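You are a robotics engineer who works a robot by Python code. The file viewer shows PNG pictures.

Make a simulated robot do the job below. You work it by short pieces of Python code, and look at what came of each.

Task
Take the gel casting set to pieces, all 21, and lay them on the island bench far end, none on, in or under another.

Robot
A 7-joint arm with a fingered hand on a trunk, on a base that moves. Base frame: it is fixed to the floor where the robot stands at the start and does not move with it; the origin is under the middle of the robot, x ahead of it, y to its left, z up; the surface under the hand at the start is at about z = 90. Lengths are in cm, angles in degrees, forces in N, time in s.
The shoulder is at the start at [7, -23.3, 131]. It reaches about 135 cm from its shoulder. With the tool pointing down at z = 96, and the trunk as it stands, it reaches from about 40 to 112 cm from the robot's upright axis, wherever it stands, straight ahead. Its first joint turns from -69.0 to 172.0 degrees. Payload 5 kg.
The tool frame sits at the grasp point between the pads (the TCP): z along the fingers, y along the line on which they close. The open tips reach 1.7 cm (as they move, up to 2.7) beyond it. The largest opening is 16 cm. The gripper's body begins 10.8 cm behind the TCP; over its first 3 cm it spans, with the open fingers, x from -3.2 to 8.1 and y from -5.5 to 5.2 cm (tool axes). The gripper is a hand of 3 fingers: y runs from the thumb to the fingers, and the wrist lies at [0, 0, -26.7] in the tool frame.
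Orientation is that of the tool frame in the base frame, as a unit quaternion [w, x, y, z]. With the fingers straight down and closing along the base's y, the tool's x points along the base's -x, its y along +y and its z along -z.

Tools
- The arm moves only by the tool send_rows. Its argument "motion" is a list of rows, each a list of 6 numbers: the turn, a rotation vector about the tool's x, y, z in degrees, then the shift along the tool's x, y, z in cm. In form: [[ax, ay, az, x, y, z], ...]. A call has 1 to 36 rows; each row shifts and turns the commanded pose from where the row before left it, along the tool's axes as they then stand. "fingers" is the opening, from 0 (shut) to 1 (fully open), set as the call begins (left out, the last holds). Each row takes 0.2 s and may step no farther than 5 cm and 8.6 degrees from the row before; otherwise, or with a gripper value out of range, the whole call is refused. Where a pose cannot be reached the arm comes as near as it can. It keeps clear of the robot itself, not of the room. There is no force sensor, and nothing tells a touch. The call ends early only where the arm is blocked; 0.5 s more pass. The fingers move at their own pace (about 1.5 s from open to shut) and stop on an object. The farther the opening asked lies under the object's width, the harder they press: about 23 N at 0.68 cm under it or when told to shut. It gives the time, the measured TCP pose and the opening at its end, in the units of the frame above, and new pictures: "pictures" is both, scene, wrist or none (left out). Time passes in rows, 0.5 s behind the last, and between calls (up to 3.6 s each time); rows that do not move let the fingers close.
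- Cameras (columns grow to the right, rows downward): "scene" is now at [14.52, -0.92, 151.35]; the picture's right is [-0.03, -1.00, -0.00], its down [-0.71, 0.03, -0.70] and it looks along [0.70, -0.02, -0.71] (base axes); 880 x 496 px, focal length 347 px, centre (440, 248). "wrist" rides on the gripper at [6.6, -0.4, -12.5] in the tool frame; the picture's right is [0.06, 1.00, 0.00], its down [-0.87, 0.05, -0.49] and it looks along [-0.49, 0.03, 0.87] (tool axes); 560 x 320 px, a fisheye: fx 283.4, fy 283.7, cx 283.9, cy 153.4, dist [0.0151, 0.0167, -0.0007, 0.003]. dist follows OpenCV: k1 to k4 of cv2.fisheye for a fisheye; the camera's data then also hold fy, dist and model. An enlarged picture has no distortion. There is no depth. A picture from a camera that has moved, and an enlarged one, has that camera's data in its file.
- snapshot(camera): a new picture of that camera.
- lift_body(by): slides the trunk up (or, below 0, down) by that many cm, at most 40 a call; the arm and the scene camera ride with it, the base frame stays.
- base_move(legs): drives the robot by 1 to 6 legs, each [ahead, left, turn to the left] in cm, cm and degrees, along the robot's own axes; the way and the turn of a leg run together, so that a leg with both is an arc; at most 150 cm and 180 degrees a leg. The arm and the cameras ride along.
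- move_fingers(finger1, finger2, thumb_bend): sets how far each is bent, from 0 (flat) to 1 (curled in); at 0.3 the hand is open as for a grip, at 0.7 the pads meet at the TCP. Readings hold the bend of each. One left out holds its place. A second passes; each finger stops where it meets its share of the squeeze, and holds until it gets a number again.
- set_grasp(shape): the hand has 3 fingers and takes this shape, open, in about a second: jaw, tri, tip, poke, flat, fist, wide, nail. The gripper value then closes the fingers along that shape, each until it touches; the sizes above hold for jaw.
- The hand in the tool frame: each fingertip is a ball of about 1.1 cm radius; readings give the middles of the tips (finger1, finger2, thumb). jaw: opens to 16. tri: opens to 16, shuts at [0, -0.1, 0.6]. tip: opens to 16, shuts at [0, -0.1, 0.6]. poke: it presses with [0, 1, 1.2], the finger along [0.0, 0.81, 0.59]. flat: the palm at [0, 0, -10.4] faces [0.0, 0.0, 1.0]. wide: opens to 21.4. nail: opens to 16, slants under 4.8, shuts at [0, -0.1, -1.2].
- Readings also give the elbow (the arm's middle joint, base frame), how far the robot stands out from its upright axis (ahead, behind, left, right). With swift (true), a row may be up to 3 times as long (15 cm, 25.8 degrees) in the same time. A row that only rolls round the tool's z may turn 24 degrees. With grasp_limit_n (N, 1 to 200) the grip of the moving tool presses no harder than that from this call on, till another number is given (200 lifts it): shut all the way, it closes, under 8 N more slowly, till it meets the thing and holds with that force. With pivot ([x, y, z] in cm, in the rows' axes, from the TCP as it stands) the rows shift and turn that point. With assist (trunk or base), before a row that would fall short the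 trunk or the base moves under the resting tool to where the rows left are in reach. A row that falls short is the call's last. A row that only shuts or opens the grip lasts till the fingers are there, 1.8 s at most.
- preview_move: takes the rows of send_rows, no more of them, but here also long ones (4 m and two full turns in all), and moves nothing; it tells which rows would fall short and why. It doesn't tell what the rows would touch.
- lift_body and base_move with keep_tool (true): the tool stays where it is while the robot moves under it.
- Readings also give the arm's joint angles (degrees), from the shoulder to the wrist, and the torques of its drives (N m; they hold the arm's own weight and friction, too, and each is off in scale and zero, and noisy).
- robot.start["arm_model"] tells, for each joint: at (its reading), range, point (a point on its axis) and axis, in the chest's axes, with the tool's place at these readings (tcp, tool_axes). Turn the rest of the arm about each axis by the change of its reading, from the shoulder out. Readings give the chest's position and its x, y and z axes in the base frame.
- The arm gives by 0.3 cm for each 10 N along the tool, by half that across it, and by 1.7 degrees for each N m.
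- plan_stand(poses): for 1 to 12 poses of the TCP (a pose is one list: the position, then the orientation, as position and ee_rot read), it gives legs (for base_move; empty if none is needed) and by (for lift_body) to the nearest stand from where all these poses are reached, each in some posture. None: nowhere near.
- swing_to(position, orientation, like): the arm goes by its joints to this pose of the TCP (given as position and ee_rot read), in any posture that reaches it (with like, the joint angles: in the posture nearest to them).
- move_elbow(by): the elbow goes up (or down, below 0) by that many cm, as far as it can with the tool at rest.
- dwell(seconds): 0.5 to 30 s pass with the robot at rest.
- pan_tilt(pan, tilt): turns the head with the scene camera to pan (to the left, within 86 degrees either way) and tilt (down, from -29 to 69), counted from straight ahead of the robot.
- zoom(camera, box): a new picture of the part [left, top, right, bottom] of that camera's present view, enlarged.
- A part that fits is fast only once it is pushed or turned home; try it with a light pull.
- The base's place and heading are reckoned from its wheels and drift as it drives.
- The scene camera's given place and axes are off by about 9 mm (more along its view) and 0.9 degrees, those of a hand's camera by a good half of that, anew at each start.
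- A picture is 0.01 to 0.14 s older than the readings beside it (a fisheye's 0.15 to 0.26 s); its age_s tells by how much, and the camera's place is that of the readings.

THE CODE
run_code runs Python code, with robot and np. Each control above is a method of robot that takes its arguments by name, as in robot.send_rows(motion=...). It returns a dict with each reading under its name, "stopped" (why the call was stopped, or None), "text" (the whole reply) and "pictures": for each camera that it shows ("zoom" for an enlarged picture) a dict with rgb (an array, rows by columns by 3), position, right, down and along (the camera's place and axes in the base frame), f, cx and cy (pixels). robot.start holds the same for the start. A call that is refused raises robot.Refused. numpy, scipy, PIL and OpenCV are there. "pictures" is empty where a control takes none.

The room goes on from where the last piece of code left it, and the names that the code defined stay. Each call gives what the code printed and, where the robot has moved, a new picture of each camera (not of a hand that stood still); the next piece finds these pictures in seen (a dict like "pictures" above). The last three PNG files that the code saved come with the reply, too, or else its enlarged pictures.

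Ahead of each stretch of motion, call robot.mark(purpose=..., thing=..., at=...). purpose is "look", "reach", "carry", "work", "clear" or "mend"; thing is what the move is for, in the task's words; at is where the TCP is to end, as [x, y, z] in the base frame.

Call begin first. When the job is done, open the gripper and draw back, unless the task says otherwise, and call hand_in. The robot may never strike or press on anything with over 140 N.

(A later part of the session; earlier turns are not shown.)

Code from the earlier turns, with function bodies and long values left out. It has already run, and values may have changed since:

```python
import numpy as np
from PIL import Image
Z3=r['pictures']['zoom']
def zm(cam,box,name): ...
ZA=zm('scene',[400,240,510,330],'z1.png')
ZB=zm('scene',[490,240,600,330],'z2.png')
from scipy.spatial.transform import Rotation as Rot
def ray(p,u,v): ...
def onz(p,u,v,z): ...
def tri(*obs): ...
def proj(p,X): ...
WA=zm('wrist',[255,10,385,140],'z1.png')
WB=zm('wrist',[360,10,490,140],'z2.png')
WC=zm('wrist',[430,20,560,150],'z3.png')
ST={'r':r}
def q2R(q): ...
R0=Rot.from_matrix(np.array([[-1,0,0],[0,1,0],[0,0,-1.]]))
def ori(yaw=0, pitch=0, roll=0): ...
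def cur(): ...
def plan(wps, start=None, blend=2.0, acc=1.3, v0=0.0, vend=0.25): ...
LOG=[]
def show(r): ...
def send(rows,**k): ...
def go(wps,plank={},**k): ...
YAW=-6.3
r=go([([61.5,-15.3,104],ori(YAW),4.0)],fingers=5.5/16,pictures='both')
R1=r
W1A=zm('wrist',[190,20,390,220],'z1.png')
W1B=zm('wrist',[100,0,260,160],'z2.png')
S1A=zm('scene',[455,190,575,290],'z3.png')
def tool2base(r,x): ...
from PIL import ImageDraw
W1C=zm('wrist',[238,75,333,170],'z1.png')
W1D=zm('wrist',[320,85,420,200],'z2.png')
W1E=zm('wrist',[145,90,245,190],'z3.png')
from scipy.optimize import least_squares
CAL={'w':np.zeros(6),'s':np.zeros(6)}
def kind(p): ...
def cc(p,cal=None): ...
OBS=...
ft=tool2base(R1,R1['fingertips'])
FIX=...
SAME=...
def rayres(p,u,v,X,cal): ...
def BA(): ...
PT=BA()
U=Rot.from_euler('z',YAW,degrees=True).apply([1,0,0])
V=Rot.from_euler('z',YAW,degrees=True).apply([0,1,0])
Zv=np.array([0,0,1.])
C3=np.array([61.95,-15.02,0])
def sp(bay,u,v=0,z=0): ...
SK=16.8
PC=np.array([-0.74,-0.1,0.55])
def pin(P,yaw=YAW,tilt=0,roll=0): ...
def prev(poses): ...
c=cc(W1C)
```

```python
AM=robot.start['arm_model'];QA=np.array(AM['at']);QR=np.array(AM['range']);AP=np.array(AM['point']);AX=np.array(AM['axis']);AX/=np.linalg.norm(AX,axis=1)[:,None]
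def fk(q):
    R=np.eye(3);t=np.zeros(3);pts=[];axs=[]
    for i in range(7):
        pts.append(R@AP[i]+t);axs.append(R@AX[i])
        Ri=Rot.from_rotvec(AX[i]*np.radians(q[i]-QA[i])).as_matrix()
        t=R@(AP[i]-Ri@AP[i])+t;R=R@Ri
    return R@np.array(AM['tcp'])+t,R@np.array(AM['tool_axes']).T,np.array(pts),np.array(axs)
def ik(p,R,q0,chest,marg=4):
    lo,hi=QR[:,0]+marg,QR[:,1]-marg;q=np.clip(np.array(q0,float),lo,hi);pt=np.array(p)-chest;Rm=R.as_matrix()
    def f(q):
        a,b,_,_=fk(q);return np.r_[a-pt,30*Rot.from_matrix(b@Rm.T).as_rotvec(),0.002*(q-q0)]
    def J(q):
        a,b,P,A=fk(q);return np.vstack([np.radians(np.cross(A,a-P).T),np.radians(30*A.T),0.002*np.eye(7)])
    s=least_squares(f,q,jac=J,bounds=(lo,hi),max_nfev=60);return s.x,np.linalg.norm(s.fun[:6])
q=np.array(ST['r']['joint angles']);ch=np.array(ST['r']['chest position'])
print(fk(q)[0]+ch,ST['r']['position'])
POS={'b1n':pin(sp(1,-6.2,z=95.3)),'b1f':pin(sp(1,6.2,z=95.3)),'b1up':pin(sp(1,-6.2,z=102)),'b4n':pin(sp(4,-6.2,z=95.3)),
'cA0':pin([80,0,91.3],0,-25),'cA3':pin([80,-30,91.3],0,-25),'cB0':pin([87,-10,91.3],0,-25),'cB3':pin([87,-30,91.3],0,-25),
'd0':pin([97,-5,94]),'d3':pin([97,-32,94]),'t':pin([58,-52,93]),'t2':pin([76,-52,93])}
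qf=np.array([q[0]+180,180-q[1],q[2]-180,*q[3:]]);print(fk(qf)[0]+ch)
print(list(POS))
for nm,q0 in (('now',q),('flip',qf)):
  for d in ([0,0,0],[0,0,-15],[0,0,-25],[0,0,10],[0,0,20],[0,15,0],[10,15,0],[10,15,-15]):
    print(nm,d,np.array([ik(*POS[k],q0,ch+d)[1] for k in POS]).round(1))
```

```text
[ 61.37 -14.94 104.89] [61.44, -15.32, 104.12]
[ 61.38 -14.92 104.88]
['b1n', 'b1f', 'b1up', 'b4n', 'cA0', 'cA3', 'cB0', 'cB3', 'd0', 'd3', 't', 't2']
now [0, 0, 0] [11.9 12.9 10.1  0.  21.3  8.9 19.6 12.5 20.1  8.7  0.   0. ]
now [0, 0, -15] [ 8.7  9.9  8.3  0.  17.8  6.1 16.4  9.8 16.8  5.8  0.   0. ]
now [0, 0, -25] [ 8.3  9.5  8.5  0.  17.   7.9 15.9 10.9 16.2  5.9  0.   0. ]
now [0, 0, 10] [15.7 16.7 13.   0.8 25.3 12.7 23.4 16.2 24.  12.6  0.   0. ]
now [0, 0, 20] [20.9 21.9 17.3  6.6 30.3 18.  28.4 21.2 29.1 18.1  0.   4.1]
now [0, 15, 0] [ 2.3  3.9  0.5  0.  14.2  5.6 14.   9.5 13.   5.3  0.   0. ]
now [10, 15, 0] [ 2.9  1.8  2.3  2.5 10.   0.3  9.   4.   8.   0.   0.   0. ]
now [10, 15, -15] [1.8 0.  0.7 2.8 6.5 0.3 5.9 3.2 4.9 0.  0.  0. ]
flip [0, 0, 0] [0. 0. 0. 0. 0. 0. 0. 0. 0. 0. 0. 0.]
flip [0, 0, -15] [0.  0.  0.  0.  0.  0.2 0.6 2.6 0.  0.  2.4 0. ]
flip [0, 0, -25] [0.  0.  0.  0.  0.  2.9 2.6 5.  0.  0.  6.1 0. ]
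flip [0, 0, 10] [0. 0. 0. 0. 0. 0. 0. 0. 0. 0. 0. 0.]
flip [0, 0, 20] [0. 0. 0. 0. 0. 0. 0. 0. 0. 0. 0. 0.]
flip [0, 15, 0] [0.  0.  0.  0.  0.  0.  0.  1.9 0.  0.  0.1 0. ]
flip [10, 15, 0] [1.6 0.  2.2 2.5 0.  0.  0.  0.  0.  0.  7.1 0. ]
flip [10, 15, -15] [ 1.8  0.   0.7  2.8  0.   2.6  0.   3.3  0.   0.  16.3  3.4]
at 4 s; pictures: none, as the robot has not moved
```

```python
tp,tR=pin(sp(3,0,z=103.5))
res=[]
for j1 in range(20,131,15):
  for j2 in (30,50,70):
    q0=np.array([j1,j2,-100,125,-60,17,94.]);qq,e=ik(tp,tR,q0,ch,marg=6)
    if e>0.05: continue
    path=[fk(q+(qq-q)*s) for s in np.linspace(0,1,31)]
    Pp=np.array([a[0]+ch for a in path]);El=np.array([a[2][3]+ch for a in path])
    res.append((np.linalg.norm(Pp-tp,axis=1).max(),Pp[:,2].min(),qq,El[-1]))
for a in sorted(res,key=lambda a:a[2][0]): print(round(a[0],1),round(a[1],1),a[2].round(0),a[3].round(0))
```

```text
40.0 98.8 [ 112.   39. -107.  125.  -78.   13.   75.] [ 50. -56. 148.]
40.0 98.8 [ 112.   39. -107.  125.  -78.   13.   75.] [ 50. -56. 148.]
40.0 98.8 [ 112.   39. -107.  125.  -78.   13.   75.] [ 50. -56. 148.]
40.0 98.8 [ 112.   39. -107.  125.  -78.   13.   75.] [ 50. -56. 148.]
40.0 98.8 [ 112.   39. -107.  125.  -78.   13.   75.] [ 50. -56. 148.]
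40.0 98.8 [ 112.   39. -107.  125.  -78.   13.   75.] [ 50. -56. 148.]
40.0 98.8 [ 112.   39. -107.  125.  -78.   13.   75.] [ 50. -56. 148.]
40.0 98.8 [ 112.   39. -107.  125.  -78.   13.   75.] [ 50. -56. 148.]
40.0 98.8 [ 112.   39. -107.  125.  -78.   13.   75.] [ 50. -56. 148.]
40.0 98.8 [ 112.   39. -107.  125.  -78.   13.   75.] [ 50. -56. 148.]
40.0 98.8 [ 112.   39. -107.  125.  -78.   13.   75.] [ 50. -56. 148.]
40.0 98.8 [ 112.   39. -107.  125.  -78.   13.   75.] [ 50. -56. 148.]
40.0 98.8 [ 112.   39. -107.  125.  -78.   13.   75.] [ 50. -56. 148.]
40.0 98.8 [ 112.   39. -107.  125.  -78.   13.   75.] [ 50. -56. 148.]
40.0 98.8 [ 112.   39. -107.  125.  -78.   13.   75.] [ 50. -56. 148.]
40.0 98.8 [ 112.   39. -107.  125.  -78.   13.   75.] [ 50. -56. 148.]
40.0 98.8 [ 112.   39. -107.  125.  -78.   13.   75.] [ 50. -56. 148.]
40.0 98.8 [ 112.   39. -107.  125.  -78.   13.   75.] [ 50. -56. 148.]
39.9 98.9 [ 113.   39. -108.  125.  -77.   13.   75.] [ 50. -56. 148.]
39.8 99.0 [ 114.   39. -109.  125.  -76.   13.   75.] [ 50. -55. 149.]
39.6 99.1 [ 116.   38. -111.  125.  -74.   14.   75.] [ 49. -55. 150.]
39.5 99.1 [ 116.   38. -112.  126.  -73.   14.   75.] [ 49. -55. 151.]
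39.4 99.2 [ 118.   37. -114.  126.  -72.   14.   75.] [ 49. -55. 152.]
39.1 99.3 [ 120.   37. -117.  126.  -70.   15.   76.] [ 49. -54. 153.]
at 4 s; pictures: none, as the robot has not moved
```

```python
def ikb(p,R,q0,b,marg=4):
    # b: dx,dy,heading,dz
    Rb=Rot.from_euler('z',b[2],degrees=True)
    return ik(Rb.inv().apply(np.array(p)-[b[0],b[1],b[3]]),Rb.inv()*R,q0,ch,marg)
POS={'b1n':pin(sp(1,-6.2,z=95.3)),'b1f':pin(sp(1,6.2,z=95.3)),'b1up':pin(sp(1,-6.2,z=102)),'b4n':pin(sp(4,-6.2,z=95.3)),'b4up':pin(sp(4,-6.2,z=102)),
'cA0':pin([80,-5,91.3],0,-25),'cA3':pin([80,-35,91.3],0,-25),'cB0':pin([87,-10,91.3],0,-25),'cB3':pin([87,-35,91.3],0,-25),
'd0':pin([96,-8,94]),'d3':pin([96,-38,94]),'t':pin([58,-52,93]),'t2':pin([76,-52,93])}
print(list(POS))
for b in ([0,0,25,0],[0,0,35,0],[0,0,45,0],[0,0,35,-8],[0,0,45,-8],[6,0,35,0],[6,0,45,0],[6,10,25,0],[6,10,35,0],[6,10,35,-8],[10,25,0,0],[10,30,0,-8],[8,18,15,-8],[8,15,25,-8]):
    print(b,np.array([ikb(*POS[k],q,b)[1] for k in POS]).round(1))
print(robot.plan_stand(poses=[[*map(float,p),*map(float,np.roll(R.as_quat(),1))] for p,R in list(POS.values())[:12]])['text'])
```

```text
['b1n', 'b1f', 'b1up', 'b4n', 'b4up', 'cA0', 'cA3', 'cB0', 'cB3', 'd0', 'd3', 't', 't2']
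[0, 0, 25, 0] [0.  0.  0.  3.6 4.3 0.  0.  0.5 0.  0.  0.  0.  0. ]
[0, 0, 35, 0] [1.4 0.  2.  5.3 6.  0.  0.  0.  0.  0.  0.  0.  0. ]
[0, 0, 45, 0] [3.9 0.  4.6 6.3 7.  0.  0.  0.  0.  0.  0.  0.  0. ]
[0, 0, 35, -8] [2.  0.  1.7 6.1 5.7 0.  0.  0.  0.  0.  0.  0.  0. ]
[0, 0, 45, -8] [4.6 0.  4.3 7.  6.7 0.  0.  0.  0.  0.  0.  0.9 0. ]
[6, 0, 35, 0] [ 5.4  0.   6.   9.6 10.4  0.   0.   0.   0.   0.   0.   0.   0. ]
[6, 0, 45, 0] [ 8.   0.   8.7 10.4 11.2  0.   0.   0.   0.   0.   0.   0.   0. ]
[6, 10, 25, 0] [5.3 0.  5.9 5.9 6.6 0.  0.  0.  0.  0.  0.  0.  0. ]
[6, 10, 35, 0] [7.9 0.  8.6 6.8 7.5 0.  0.  0.  0.  0.  0.  0.  0. ]
[6, 10, 35, -8] [8.6 0.  8.3 7.5 7.2 0.  0.  0.  0.  0.  0.  0.  0. ]
[10, 25, 0, 0] [2.5 0.  3.1 0.  0.  4.1 0.  6.  3.1 2.3 0.  0.  0. ]
[10, 30, 0, -8] [2.9 0.  2.5 0.  0.  0.3 0.  2.8 1.6 0.  0.  0.  0. ]
[8, 18, 15, -8] [5.8 0.  5.4 3.9 3.5 0.  0.  0.  0.  0.  0.  0.  0. ]
[8, 15, 25, -8] [8.2 0.  7.9 6.2 5.9 0.  0.  0.  0.  0.  0.  0.  0. ]
legs: [[0.0, 0.0, 15.0]]
by: 0.0
at 4 s; pictures: scene, wrist
```

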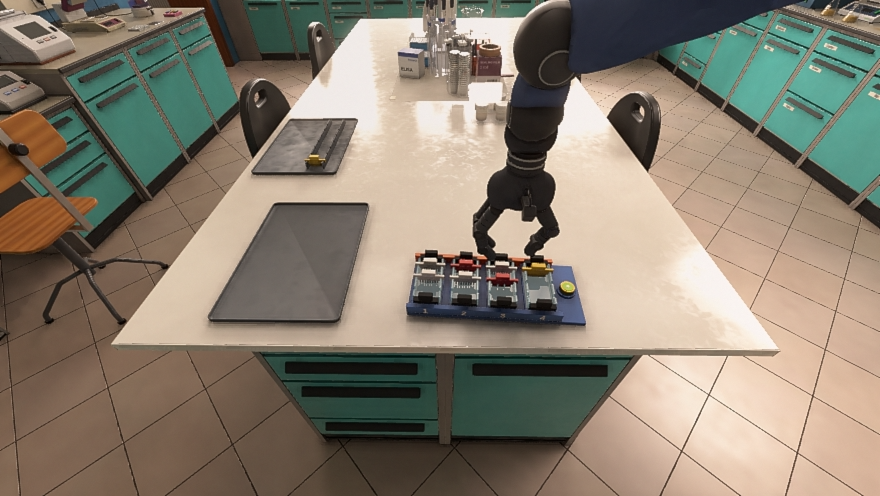

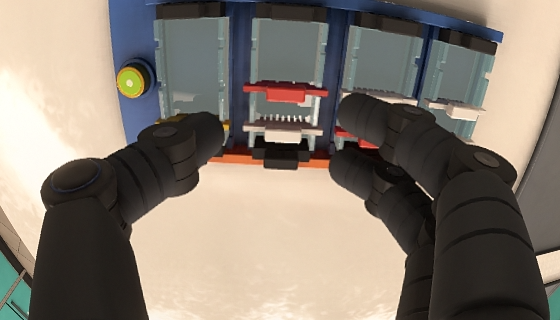

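```python
for b in ([-6,0,35,0],[-8,0,45,0],[-4,10,25,0],[-5,10,35,0],[-3,15,25,0],[-3,15,30,0],[0,20,20,0],[-2,20,25,0],[0,25,15,0],[0,25,20,0],[3,30,10,0],[5,35,0,0],[5,40,0,0]):
    print(b,np.array([ikb(*POS[k],q,b,6)[1] for k in POS]).round(1))
```

```text
[-6, 0, 35, 0] [0.  0.  0.  2.2 2.8 0.  0.  0.  0.  0.  0.  0.  0. ]
[-8, 0, 45, 0] [0.  0.  0.1 1.8 2.4 0.  0.  0.  0.  0.  0.  0.  0. ]
[-4, 10, 25, 0] [0.  0.  0.  0.2 0.8 0.  0.  1.2 0.  0.  0.  0.  0. ]
[-5, 10, 35, 0] [1.  0.  1.6 0.7 1.3 0.  0.  0.  0.  0.  0.  0.  0. ]
[-3, 15, 25, 0] [0.6 0.  1.2 0.  0.1 0.  0.  0.  0.  0.  0.  0.  0. ]
[-3, 15, 30, 0] [1.8 0.  2.4 0.1 0.6 0.  0.  0.  0.  0.  0.  0.  0. ]
[0, 20, 20, 0] [1.8 0.  2.4 0.  0.  0.  0.  0.3 0.  0.  0.  0.  0. ]
[-2, 20, 25, 0] [1.5 0.  2.1 0.  0.  0.  0.  0.  0.  0.  0.  0.  0. ]
[0, 25, 15, 0] [0.4 0.  1.  0.  0.  0.  0.  2.5 2.2 0.  0.  0.  0. ]
[0, 25, 20, 0] [1.6 0.  2.2 0.  0.  0.  0.  0.  0.3 0.  0.  0.  0. ]
[3, 30, 10, 0] [1.  0.  1.5 0.  0.  0.5 0.  3.3 3.3 0.  0.  0.  0. ]
[5, 35, 0, 0] [0.  0.  0.  0.  0.  5.3 3.8 8.2 7.7 4.  2.9 0.  0. ]
[5, 40, 0, 0] [0.  0.  0.  0.  0.  4.4 4.5 7.6 8.4 3.  3.8 0.  0. ]
at 4 s; pictures: none, as the robot has not moved
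```

```python
robot.mark(purpose='reach',thing='red comb in tray 3',at=[61.4,-15.3,104.1])
r=robot.base_move(legs=[[-3.4,11.3,28]],keep_tool=True);ST['r']=r;print(r['text'])
r=robot.pan_tilt(pan=-44,tilt=42);ST['r']=r;print(r['text'])
S2=r['pictures']['scene']
W2=robot.snapshot(camera='wrist')['pictures']['wrist']
W2C=zm('wrist',[238,75,333,170],'z1.png')
print(proj(cc(W2C),np.array([PT['red3'],PT['white3'],PT['dam3f']])))
```

```text
t: 11.2
position: [61.69, -14.86, 104.08]
ee_rot: [0.0, 0.053, 0.999, 0.001]
width: 5.49
shape: tip
bend: [0.57, 0.57, 0.56]
fingertips: [[1.51, 3.73, 0.56], [-1.53, 3.69, 0.64], [0.04, -3.9, 0.46]]
joint angles: [-7.7, 103.6, 11.0, 131.1, -83.4, 11.8, 78.4]
joint torques: [17.9, 26.6, 18.8, -1.27, 0.31, 0.36, -0.15]
elbow: [41.93, -52.41, 144.41]
trunk travel left (down, up): [-70.2, 23.8]
robot x, y, heading: [-5.9, 9.75, 28.1]
stands out: [54.7, 28.0, 28.0, 88.2]
chest position: [-5.41, 9.48, 131.08]
chest axes: [[0.8806, 0.4738, -0.0022], [-0.4738, 0.8806, 0.006], [0.0048, -0.0042, 1.0]]
head pan, tilt: [-1.9, 45.3]
t: 12.7
position: [61.66, -14.86, 104.12]
ee_rot: [0.0, 0.053, 0.999, 0.001]
width: 5.49
shape: tip
bend: [0.57, 0.57, 0.56]
fingertips: [[1.51, 3.73, 0.56], [-1.53, 3.69, 0.64], [0.04, -3.9, 0.46]]
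joint angles: [-7.7, 103.6, 11.0, 131.1, -83.4, 11.8, 78.4]
joint torques: [20.75, 26.23, 18.79, -1.53, -0.01, 0.05, -0.18]
elbow: [41.93, -52.41, 144.41]
trunk travel left (down, up): [-70.2, 23.8]
robot x, y, heading: [-5.9, 9.75, 28.1]
stands out: [54.7, 28.0, 28.0, 88.2]
chest position: [-5.43, 9.48, 131.08]
chest axes: [[0.8807, 0.4737, -0.0021], [-0.4737, 0.8807, 0.0059], [0.0047, -0.0042, 1.0]]
head pan, tilt: [-43.9, 42.1]
[[244.39 126.12]
 [229.7  361.26]
 [219.91 521.45]]
at 13 s; pictures: scene, wrist, z1.png
```

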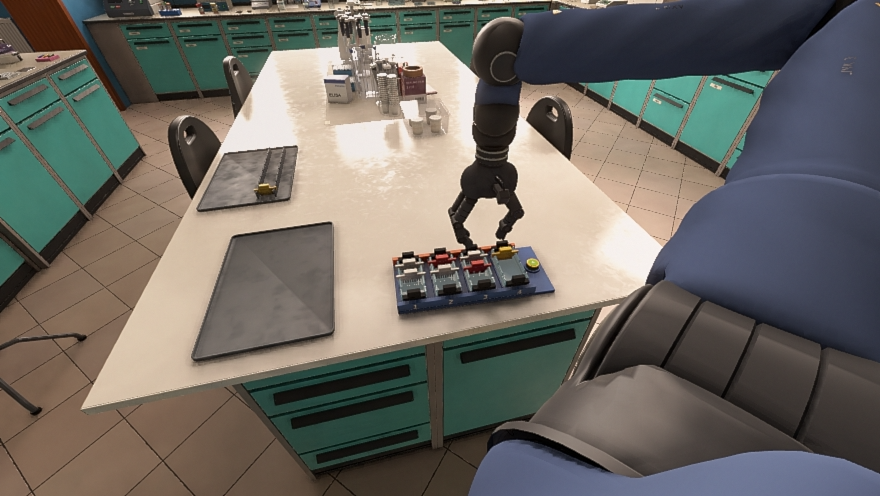

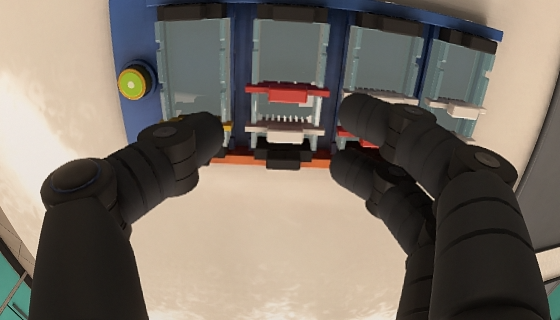

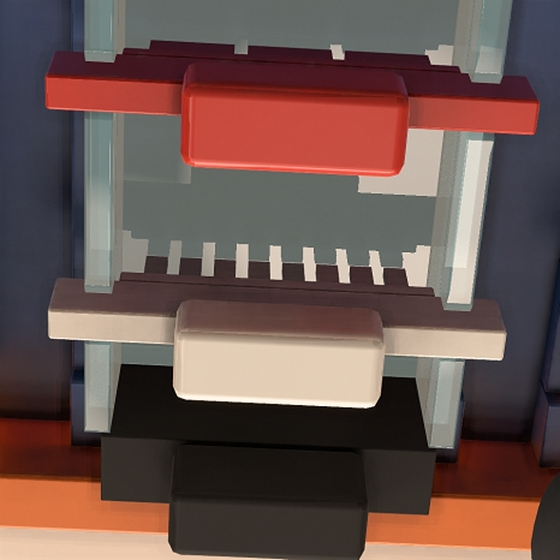

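```python
W2B=zm('wrist',[100,0,260,160],'z1.png')
W2D=zm('wrist',[400,15,520,135],'z2.png')
S2A=zm('scene',[385,215,565,320],'z3.png')
c=cc(W2C)
for n,(a,b) in {'red3':(293,134),'white3':(277,369),'dam3f':(267,530),'r3a':(46,74),'r3b':(539,100),'w3a':(48,308),'w3b':(506,331)}.items():
    print(n,onz(c,a,b,PT[n][2])-PT[n])
```

```text
red3 [0.14 0.64 0.  ]
white3 [0.16 0.67 0.  ]
dam3f [0.19 0.71 0.  ]
r3a [0.19 0.67 0.  ]
r3b [0.18 0.63 0.  ]
w3a [0.17 0.68 0.  ]
w3b [0.14 0.64 0.  ]
at 13 s; pictures: z1.png, z2.png, z3.png
```

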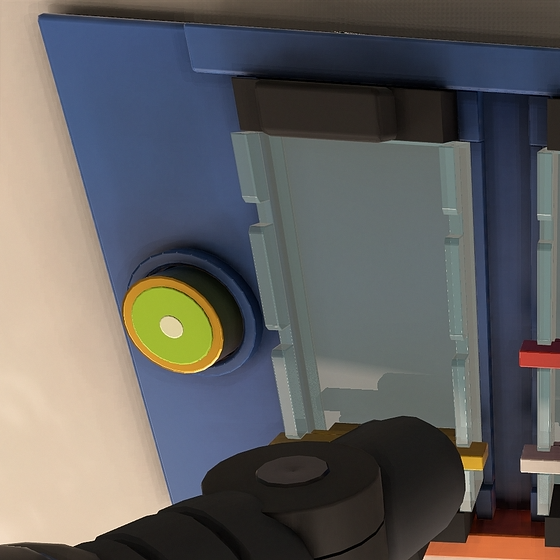

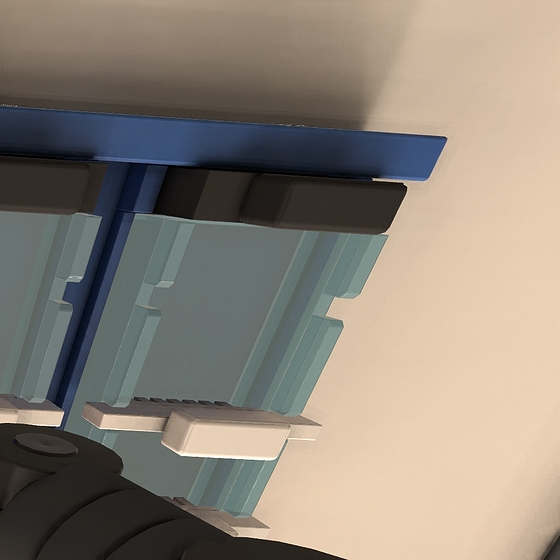

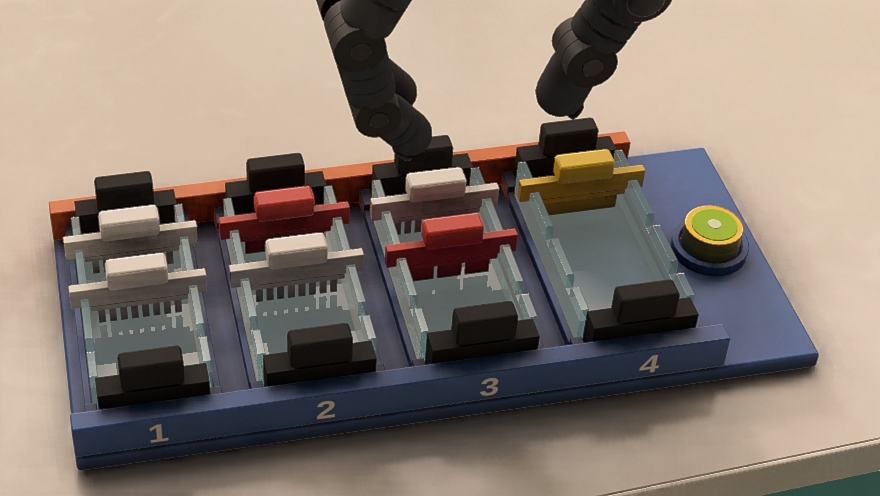

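```python
print(onz(cc(W2B),171,327,92.92)-PT['level'],onz(cc(W2D),234,442,95.38)-PT['white1m'],onz(cc(W2B),40,14,90.96)-PT['base_nr'])
C3=np.array([62.12,-14.36,0])
for n,X in {'wall near +y':onz(cc(W2D),447,137,93.08),'wall near -y':onz(cc(W2B),185,23,93.08)}.items(): d=X-C3;print(n,d@U,d@V)
p,R=pin(sp(3,0,z=97.3))
robot.mark(purpose='reach',thing='red comb in tray 3',at=list(map(float,pin(sp(3,0,z=95.33))[0])))
r=go([(p,R,2.5)],fingers=4.1/16,pictures='both');print(p,r['joint angles'])
def overlay(p,pts,name,balls=None,lines=None):
    im=Image.fromarray(p['rgb']);d=ImageDraw.Draw(im);c=cc(p)
    for u,v in (proj(c,np.array(pts)) if len(pts) else []): d.line([u-5,v,u+5,v],fill=(0,255,0));d.line([u,v-5,u,v+5],fill=(0,255,0))
    for X in (balls if balls is not None else []):
        u,v=proj(c,X)[0];rr=1.1*c['f']/((X-c['position'])@c['along']);d.ellipse([u-rr,v-rr,u+rr,v+rr],outline=(255,0,255))
    for A in (lines or []): d.line([tuple(a) for a in proj(c,np.array(A))],fill=(0,255,255))
    im.save(name)
def tabbox(bay,u,z=95.38): return [sp(bay,u+a,b,z) for a,b in ((-.5,-1.5),(-.5,1.5),(.5,1.5),(.5,-1.5),(-.5,-1.5))]
Wz=zm('wrist',[205,70,385,250],'z1.png')
overlay(Wz,[],'z1.png',tool2base(r,r['fingertips']),[tabbox(3,0),tabbox(3,3.5),tabbox(3,6.2)])
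Sz=zm('scene',[430,220,540,300],'z2.png')
```

```text
[0.31 0.69 0.  ] [0.07 0.72 0.  ] [ 0.32  0.69 -0.  ]
wall near +y -8.240650329355935 20.142812207914705
wall near -y -7.915423140669415 -12.09094956885072
t 14.3 pos [ 61.37 -14.44  97.77] yaw,pitch,roll [10.44 -0.24 -0.09] w 4.07 tips [[1.52, 3.08, 0.76], [-1.55, 3.08, 0.76], [-0.04, -3.26, 0.53]] stop None
[ 61.37 -14.4   97.85] [-13.0, 110.4, 1.9, 131.4, -68.5, 7.1, 63.2]
at 14 s; pictures: scene, wrist, z1.png, z2.png
```

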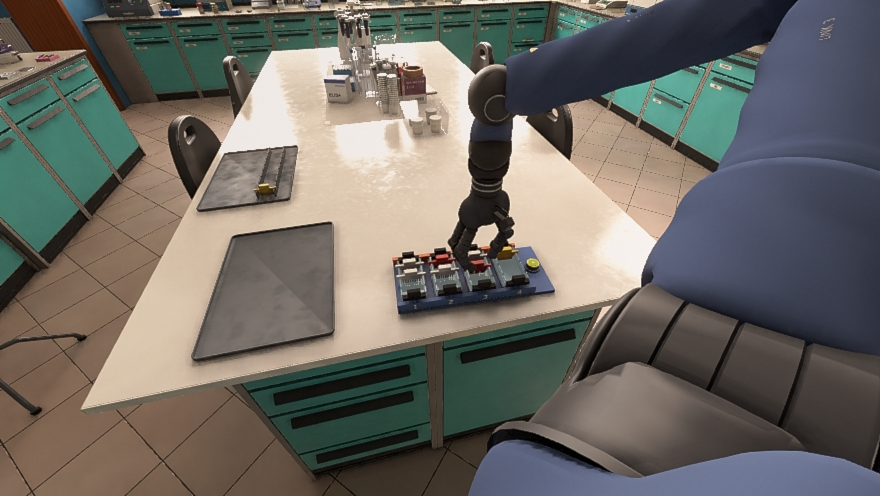

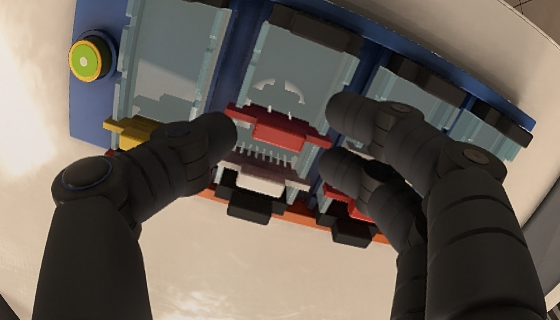

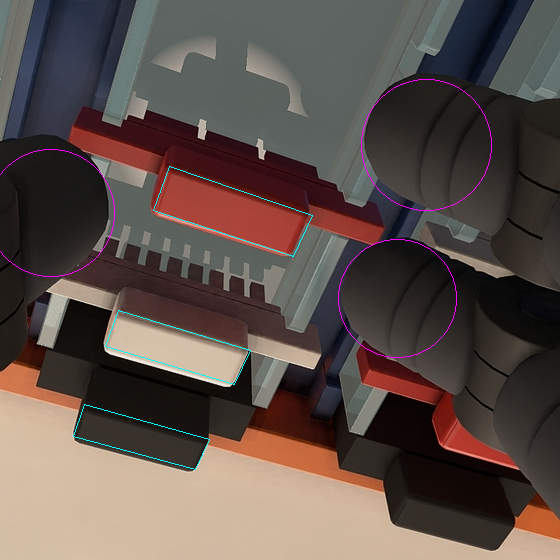

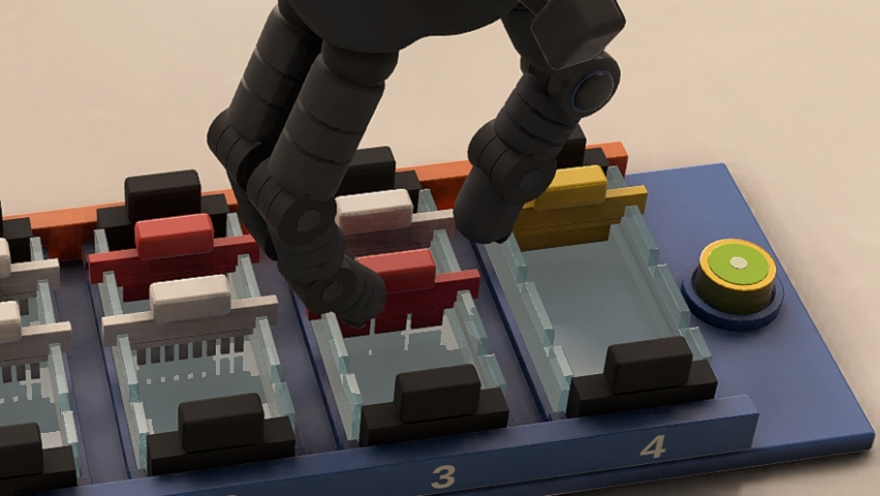

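```python
def setyaw(y):
    global YAW,U,V
    YAW=y;U=Rot.from_euler('z',YAW,degrees=True).apply([1,0,0]);V=Rot.from_euler('z',YAW,degrees=True).apply([0,1,0])
setyaw(-5.8);C3=np.array([62.15,-14.36,0]);PC=np.array([-0.76,-0.1,0.6])
def pin(P,yaw=None,tilt=0,roll=1.5):
    R=ori(YAW if yaw is None else yaw,tilt,roll)*R0.inv()*ori(SK)
    return np.array(P)-R.apply(PC),R
ZG=95.33
p,R=pin(sp(3,0,z=ZG))
r=go([(p,R,1.0)])
r=send([[0]*6],fingers=2.2/16,grasp_limit_n=10,pictures='both');print(r['bend'],p)
Wz=zm('wrist',[205,70,385,250],'z1.png')
overlay(Wz,[],'z1.png',tool2base(r,r['fingertips']),[tabbox(3,0),tabbox(3,3.5),tabbox(3,6.2)])
Sz=zm('scene',[430,220,540,300],'z2.png')
print(tool2base(r,r['fingertips']))
```

```text
t 15.3 pos [ 61.24 -14.43  96.06] yaw,pitch,roll [11.01  0.72  1.54] w 4.07 tips [[1.52, 3.08, 0.76], [-1.55, 3.08, 0.76], [-0.08, -3.33, 0.5]] stop None
t 16.0 pos [ 61.23 -14.45  96.07] yaw,pitch,roll [11.01  0.72  1.54] w 3.01 tips [[1.46, 2.45, 0.7], [-1.51, 2.51, 0.6], [0.02, -3.03, 0.5]] stop None
[0.63, 0.63, 0.62] [ 61.38 -14.42  95.93]
[[ 59.33 -12.3   95.42]
 [ 62.24 -11.68  95.56]
 [ 61.79 -17.41  95.49]]
at 16 s; pictures: scene, wrist, z1.png, z2.png
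```

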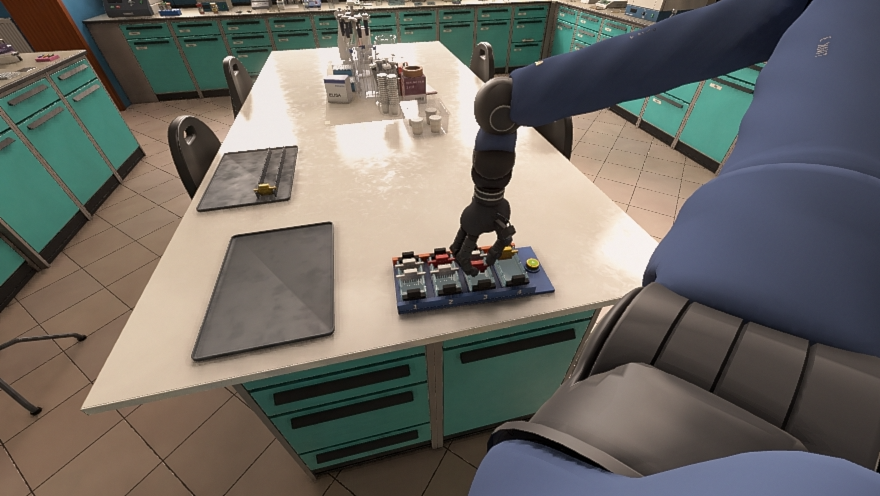

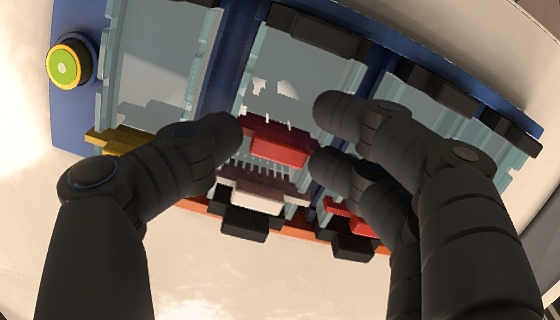

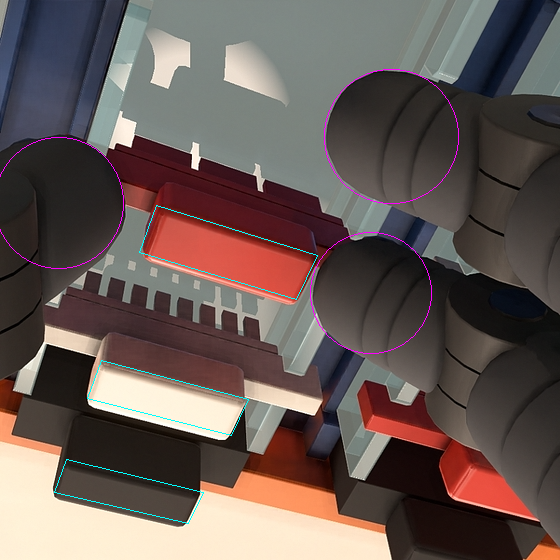

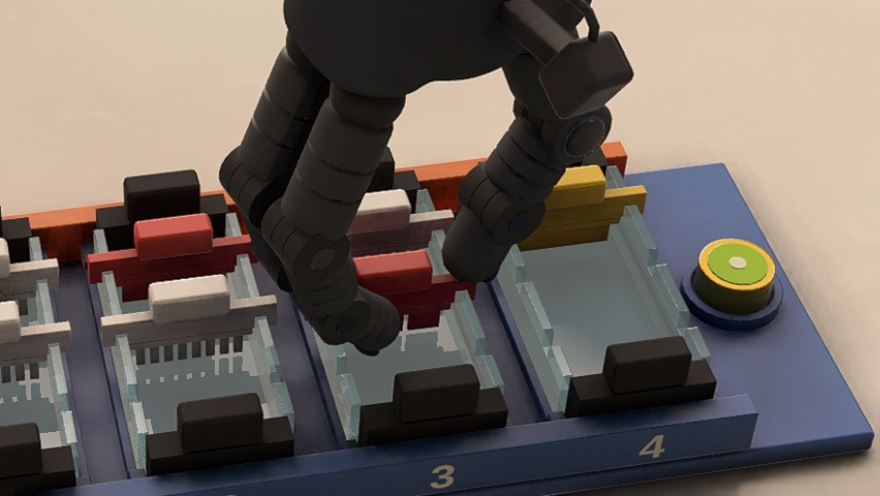

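```python
s=robot.snapshot(camera='wrist');print(s['text'],s.keys())
Wz=zm('wrist',[205,85,300,180],'z1.png')
Sz=zm('scene',[455,245,505,280],'z2.png')
for a in LOG[-3:]: print(a['joint torques'],a['joint angles'])
```

```text
taken dict_keys(['stopped', 'text', 'taken', 'pictures'])
[22.08, 25.23, 16.79, -0.55, -0.07, -0.06, -0.3] [-13.0, 110.4, 1.9, 131.4, -68.5, 7.1, 63.2]
[19.72, 26.87, 16.44, -0.93, 0.21, 0.17, -0.17] [-11.8, 107.8, -0.3, 131.3, -67.6, 4.8, 61.5]
[20.27, 26.07, 16.96, 0.0, 0.31, 0.28, -0.01] [-11.8, 107.8, -0.3, 131.3, -67.7, 4.8, 61.5]
at 16 s; pictures: z1.png, z2.png
```

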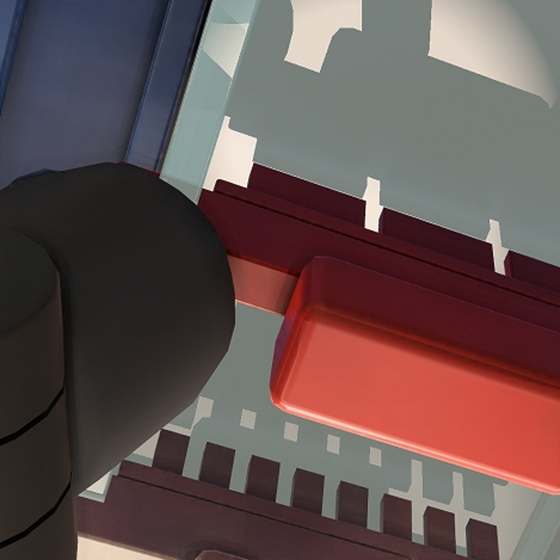

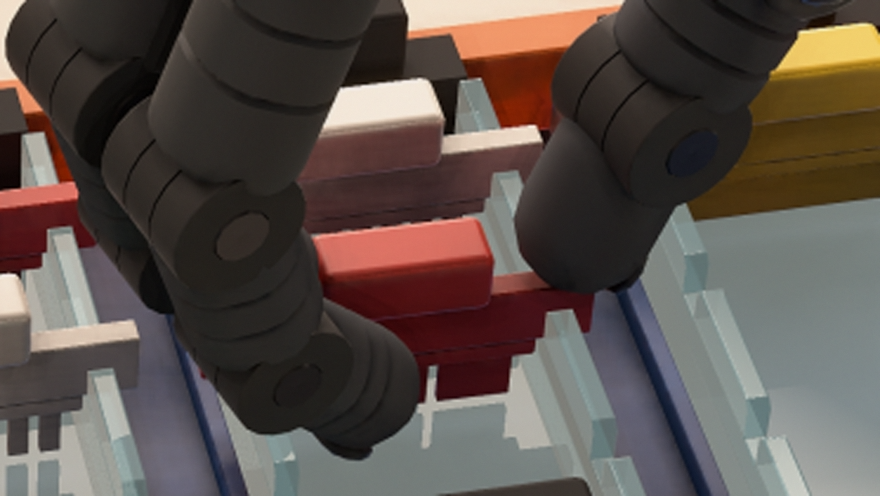

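```python
robot.mark(purpose='mend',thing='red comb in tray 3',at=[61.4,-14.4,96.2])
r=send([[0,0,0,0,0,-0.25],[0]*6],pictures='both');print(r['bend'])
Wz=zm('wrist',[205,70,385,250],'z1.png')
overlay(Wz,[],'z1.png',tool2base(r,r['fingertips']),[tabbox(3,0),tabbox(3,3.5),tabbox(3,6.2)])
Sz=zm('scene',[455,245,505,280],'z2.png')
print(tool2base(r,r['fingertips']))
```

```text
t 16.6 pos [ 61.35 -14.51  96.23] yaw,pitch,roll [11.02  0.58  1.21] w 2.83 tips [[1.46, 1.68, 0.5], [-1.51, 2.51, 0.6], [-0.01, -2.84, 0.56]] stop None
[0.67, 0.63, 0.62]
[[ 59.6  -13.13  95.75]
 [ 62.36 -11.74  95.7 ]
 [ 61.91 -17.28  95.61]]
at 17 s; pictures: scene, wrist, z1.png, z2.png
```

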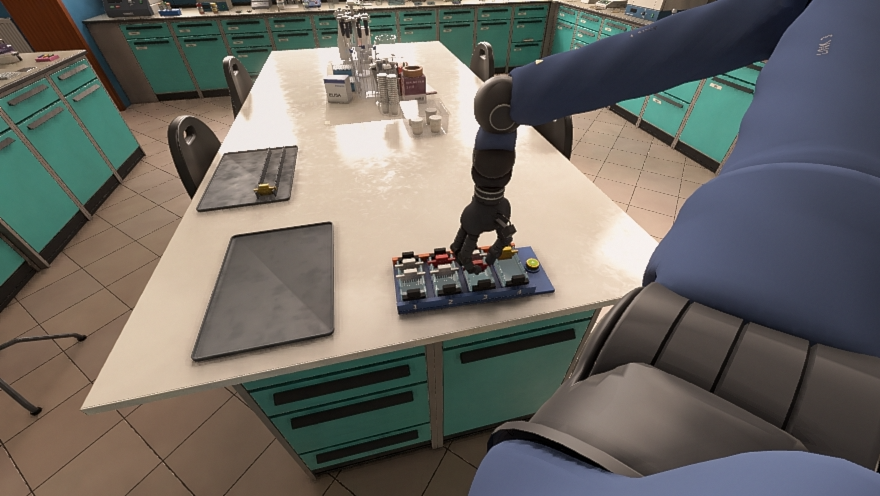

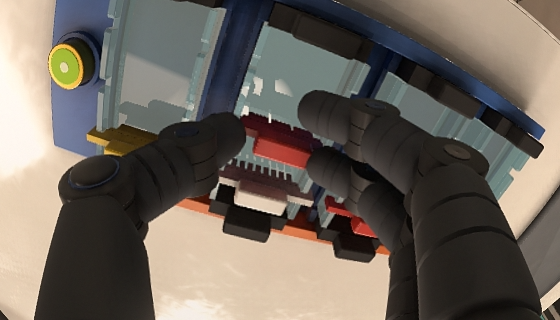

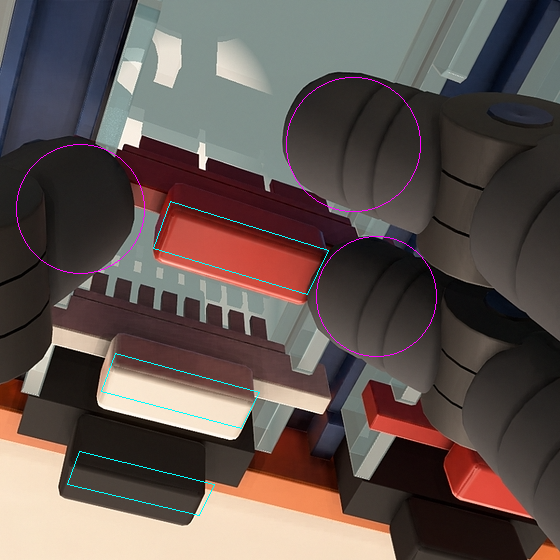

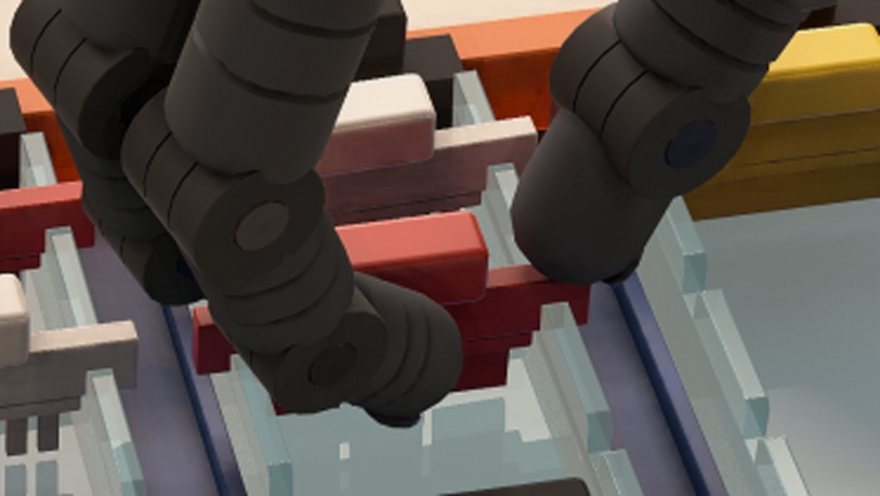

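```python
robot.mark(purpose='work',thing='red comb in tray 3',at=[61.4,-14.5,97.0])
r=send([[0,0,0,0,0,-0.4],[0,0,0,0,0,-0.4]],pictures='both');print(r['bend'],r['joint torques'])
Wz=zm('wrist',[205,70,385,250],'z1.png')
overlay(Wz,[],'z1.png',tool2base(r,r['fingertips']),[tabbox(3,0),tabbox(3,3.5),tabbox(3,6.2)])
Sz=zm('scene',[455,245,505,280],'z2.png')
Sz=zm('scene',[430,220,540,300],'z3.png')
```

```text
t 18.0 pos [ 61.4  -14.41  97.16] yaw,pitch,roll [11.01  0.6   1.44] w 2.18 tips [[1.57, 2.11, 0.66], [-1.52, 2.14, 0.66], [0.0, -2.23, 0.48]] stop None
[0.65, 0.65, 0.65] [19.44, 28.01, 18.39, -1.2, 0.22, 0.2, -0.32]
at 18 s; pictures: scene, wrist, z1.png, z2.png, z3.png
```

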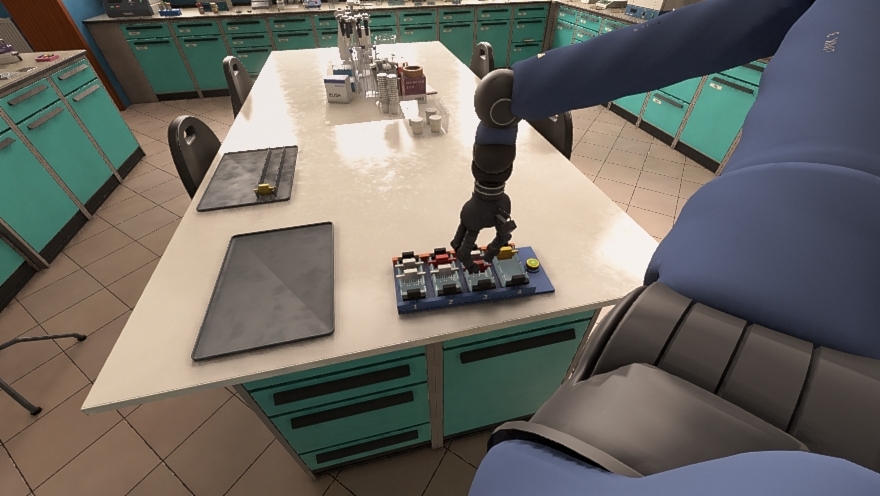

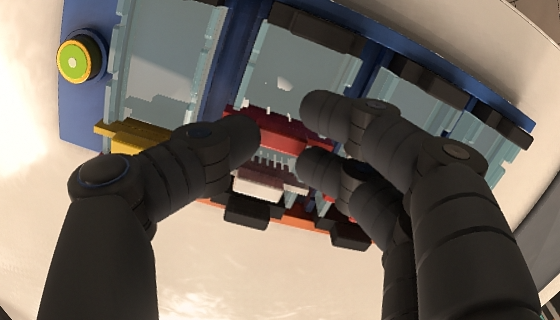

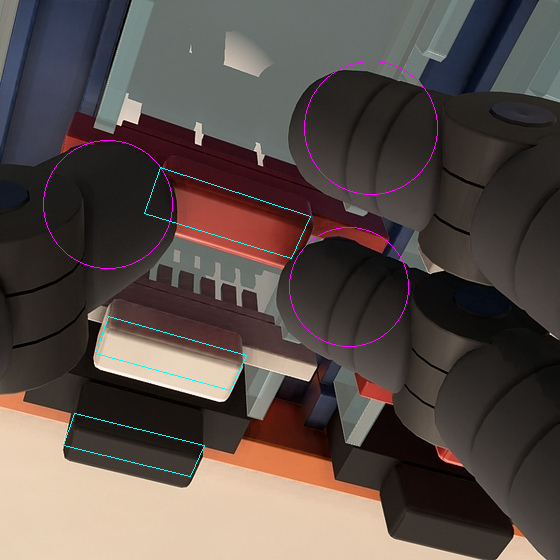

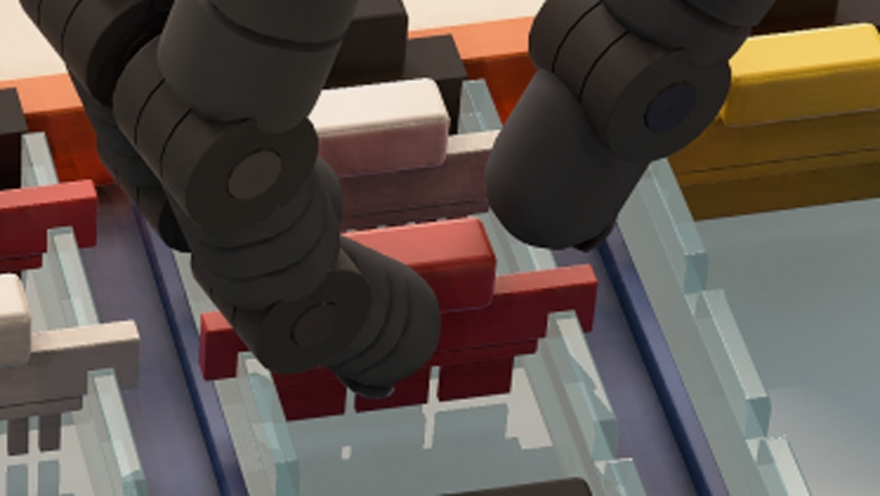

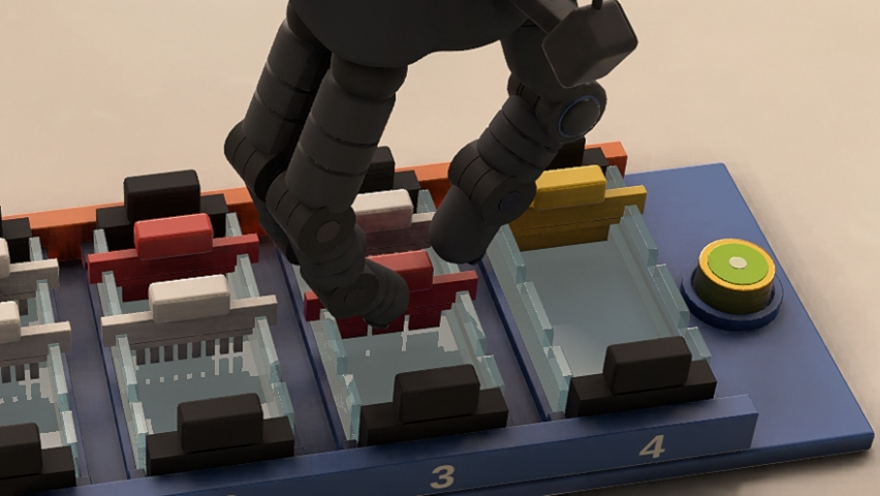

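```python
p,R=pin(sp(3,0.05,0.03,z=95.45))
robot.mark(purpose='mend',thing='red comb in tray 3',at=list(map(float,p)))
rows=plan([(p,R,0.6)]);print(len(rows))
r=send(rows,fingers=3.3/16,pictures='wrist')
print(tool2base(r,r['fingertips']))
Wz=zm('wrist',[205,70,385,250],'z1.png')
overlay(Wz,[],'z1.png',tool2base(r,r['fingertips']),[tabbox(3,0),tabbox(3,3.5),tabbox(3,6.2)])
r=send([[0]*6],fingers=2.0/16,grasp_limit_n=15,pictures='both');print(r['bend'],p)
Wz=zm('wrist',[205,70,385,250],'z2.png')
overlay(Wz,[],'z2.png',tool2base(r,r['fingertips']),[tabbox(3,0),tabbox(3,3.5),tabbox(3,6.2)])
Sz=zm('scene',[455,245,505,280],'z3.png')
print(tool2base(r,r['fingertips']))
```

```text
2
t 18.9 pos [ 61.46 -14.43  96.05] yaw,pitch,roll [10.9   0.47  1.34] w 3.27 tips [[1.51, 2.68, 0.6], [-1.5, 2.7, 0.58], [-0.03, -2.84, 0.5]] stop None
[[ 59.47 -12.07  95.5 ]
 [ 62.42 -11.48  95.55]
 [ 62.03 -17.2   95.48]]
t 20.1 pos [ 61.3  -14.53  96.04] yaw,pitch,roll [11.02  0.47  1.34] w 2.35 tips [[1.42, 1.29, 0.26], [-1.54, 2.33, 0.57], [-0.05, -2.04, 0.45]] stop None
[0.7, 0.64, 0.64] [ 61.44 -14.4   96.05]
[[ 59.66 -13.53  95.8 ]
 [ 62.37 -11.94  95.54]
 [ 61.74 -16.51  95.54]]
at 20 s; pictures: scene, wrist, z1.png, z2.png, z3.png
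```

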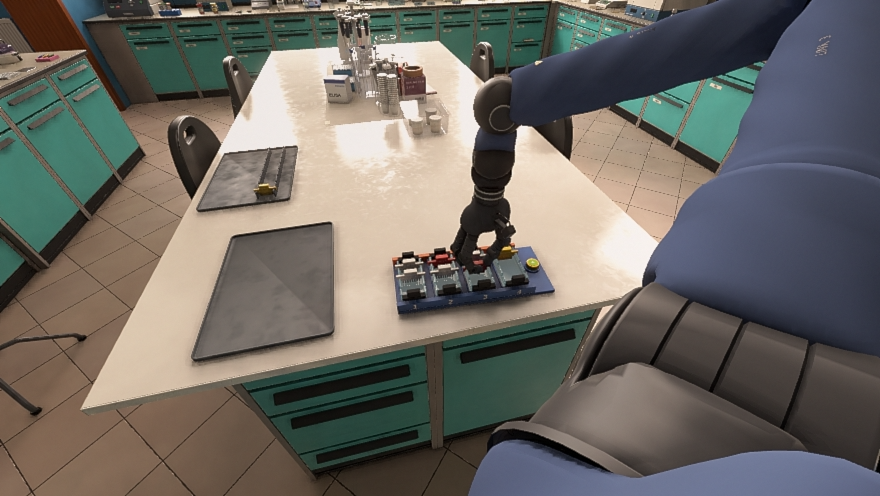

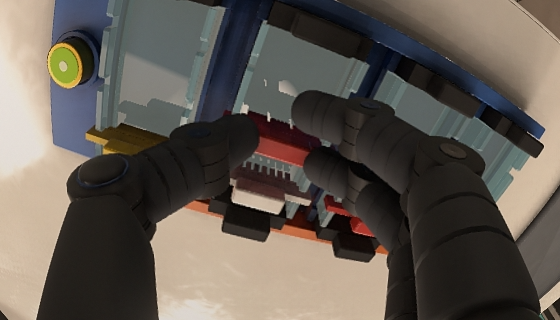

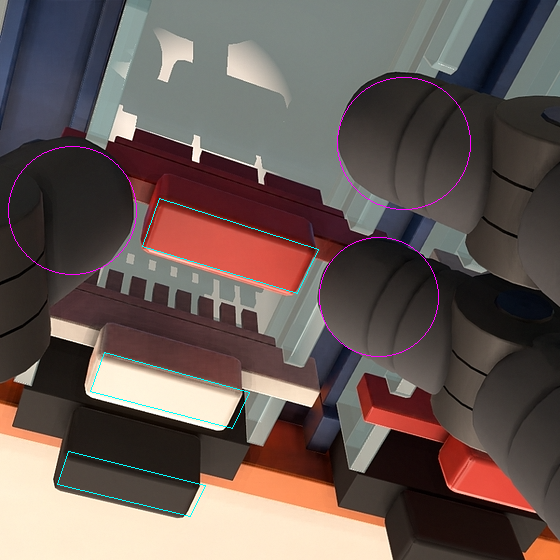

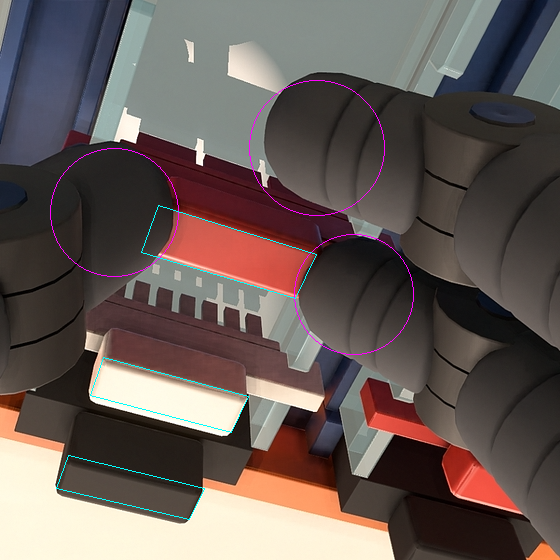

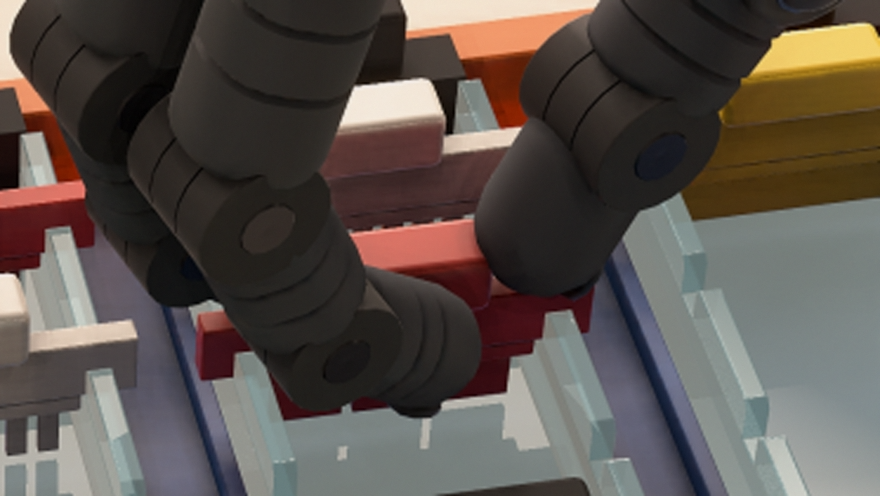

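```python
Wz=zm('wrist',[205,70,385,250],'z1.png')
robot.mark(purpose='work',thing='red comb in tray 3',at=[61.3,-14.5,97.1])
p0,Rc=cur()
r=go([(p0+[0,0,1.0],Rc,0.5)],pictures='both');print(r['bend'],r['joint torques'])
Wz=zm('wrist',[205,70,385,250],'z2.png')
overlay(Wz,[],'z2.png',tool2base(r,r['fingertips']),[tabbox(3,0),tabbox(3,3.5),tabbox(3,6.2)])
Sz=zm('scene',[455,245,505,280],'z3.png')
```

```text
t 21.2 pos [ 61.42 -14.38  97.02] yaw,pitch,roll [11.01  0.61  1.55] w 2.14 tips [[1.5, 1.7, 0.5], [-1.43, 2.46, 0.73], [-0.06, -2.22, 0.4]] stop None
[0.67, 0.63, 0.65] [20.7, 26.62, 16.99, -0.33, 0.2, 0.09, -0.32]
at 21 s; pictures: scene, wrist, z1.png, z2.png, z3.png
```

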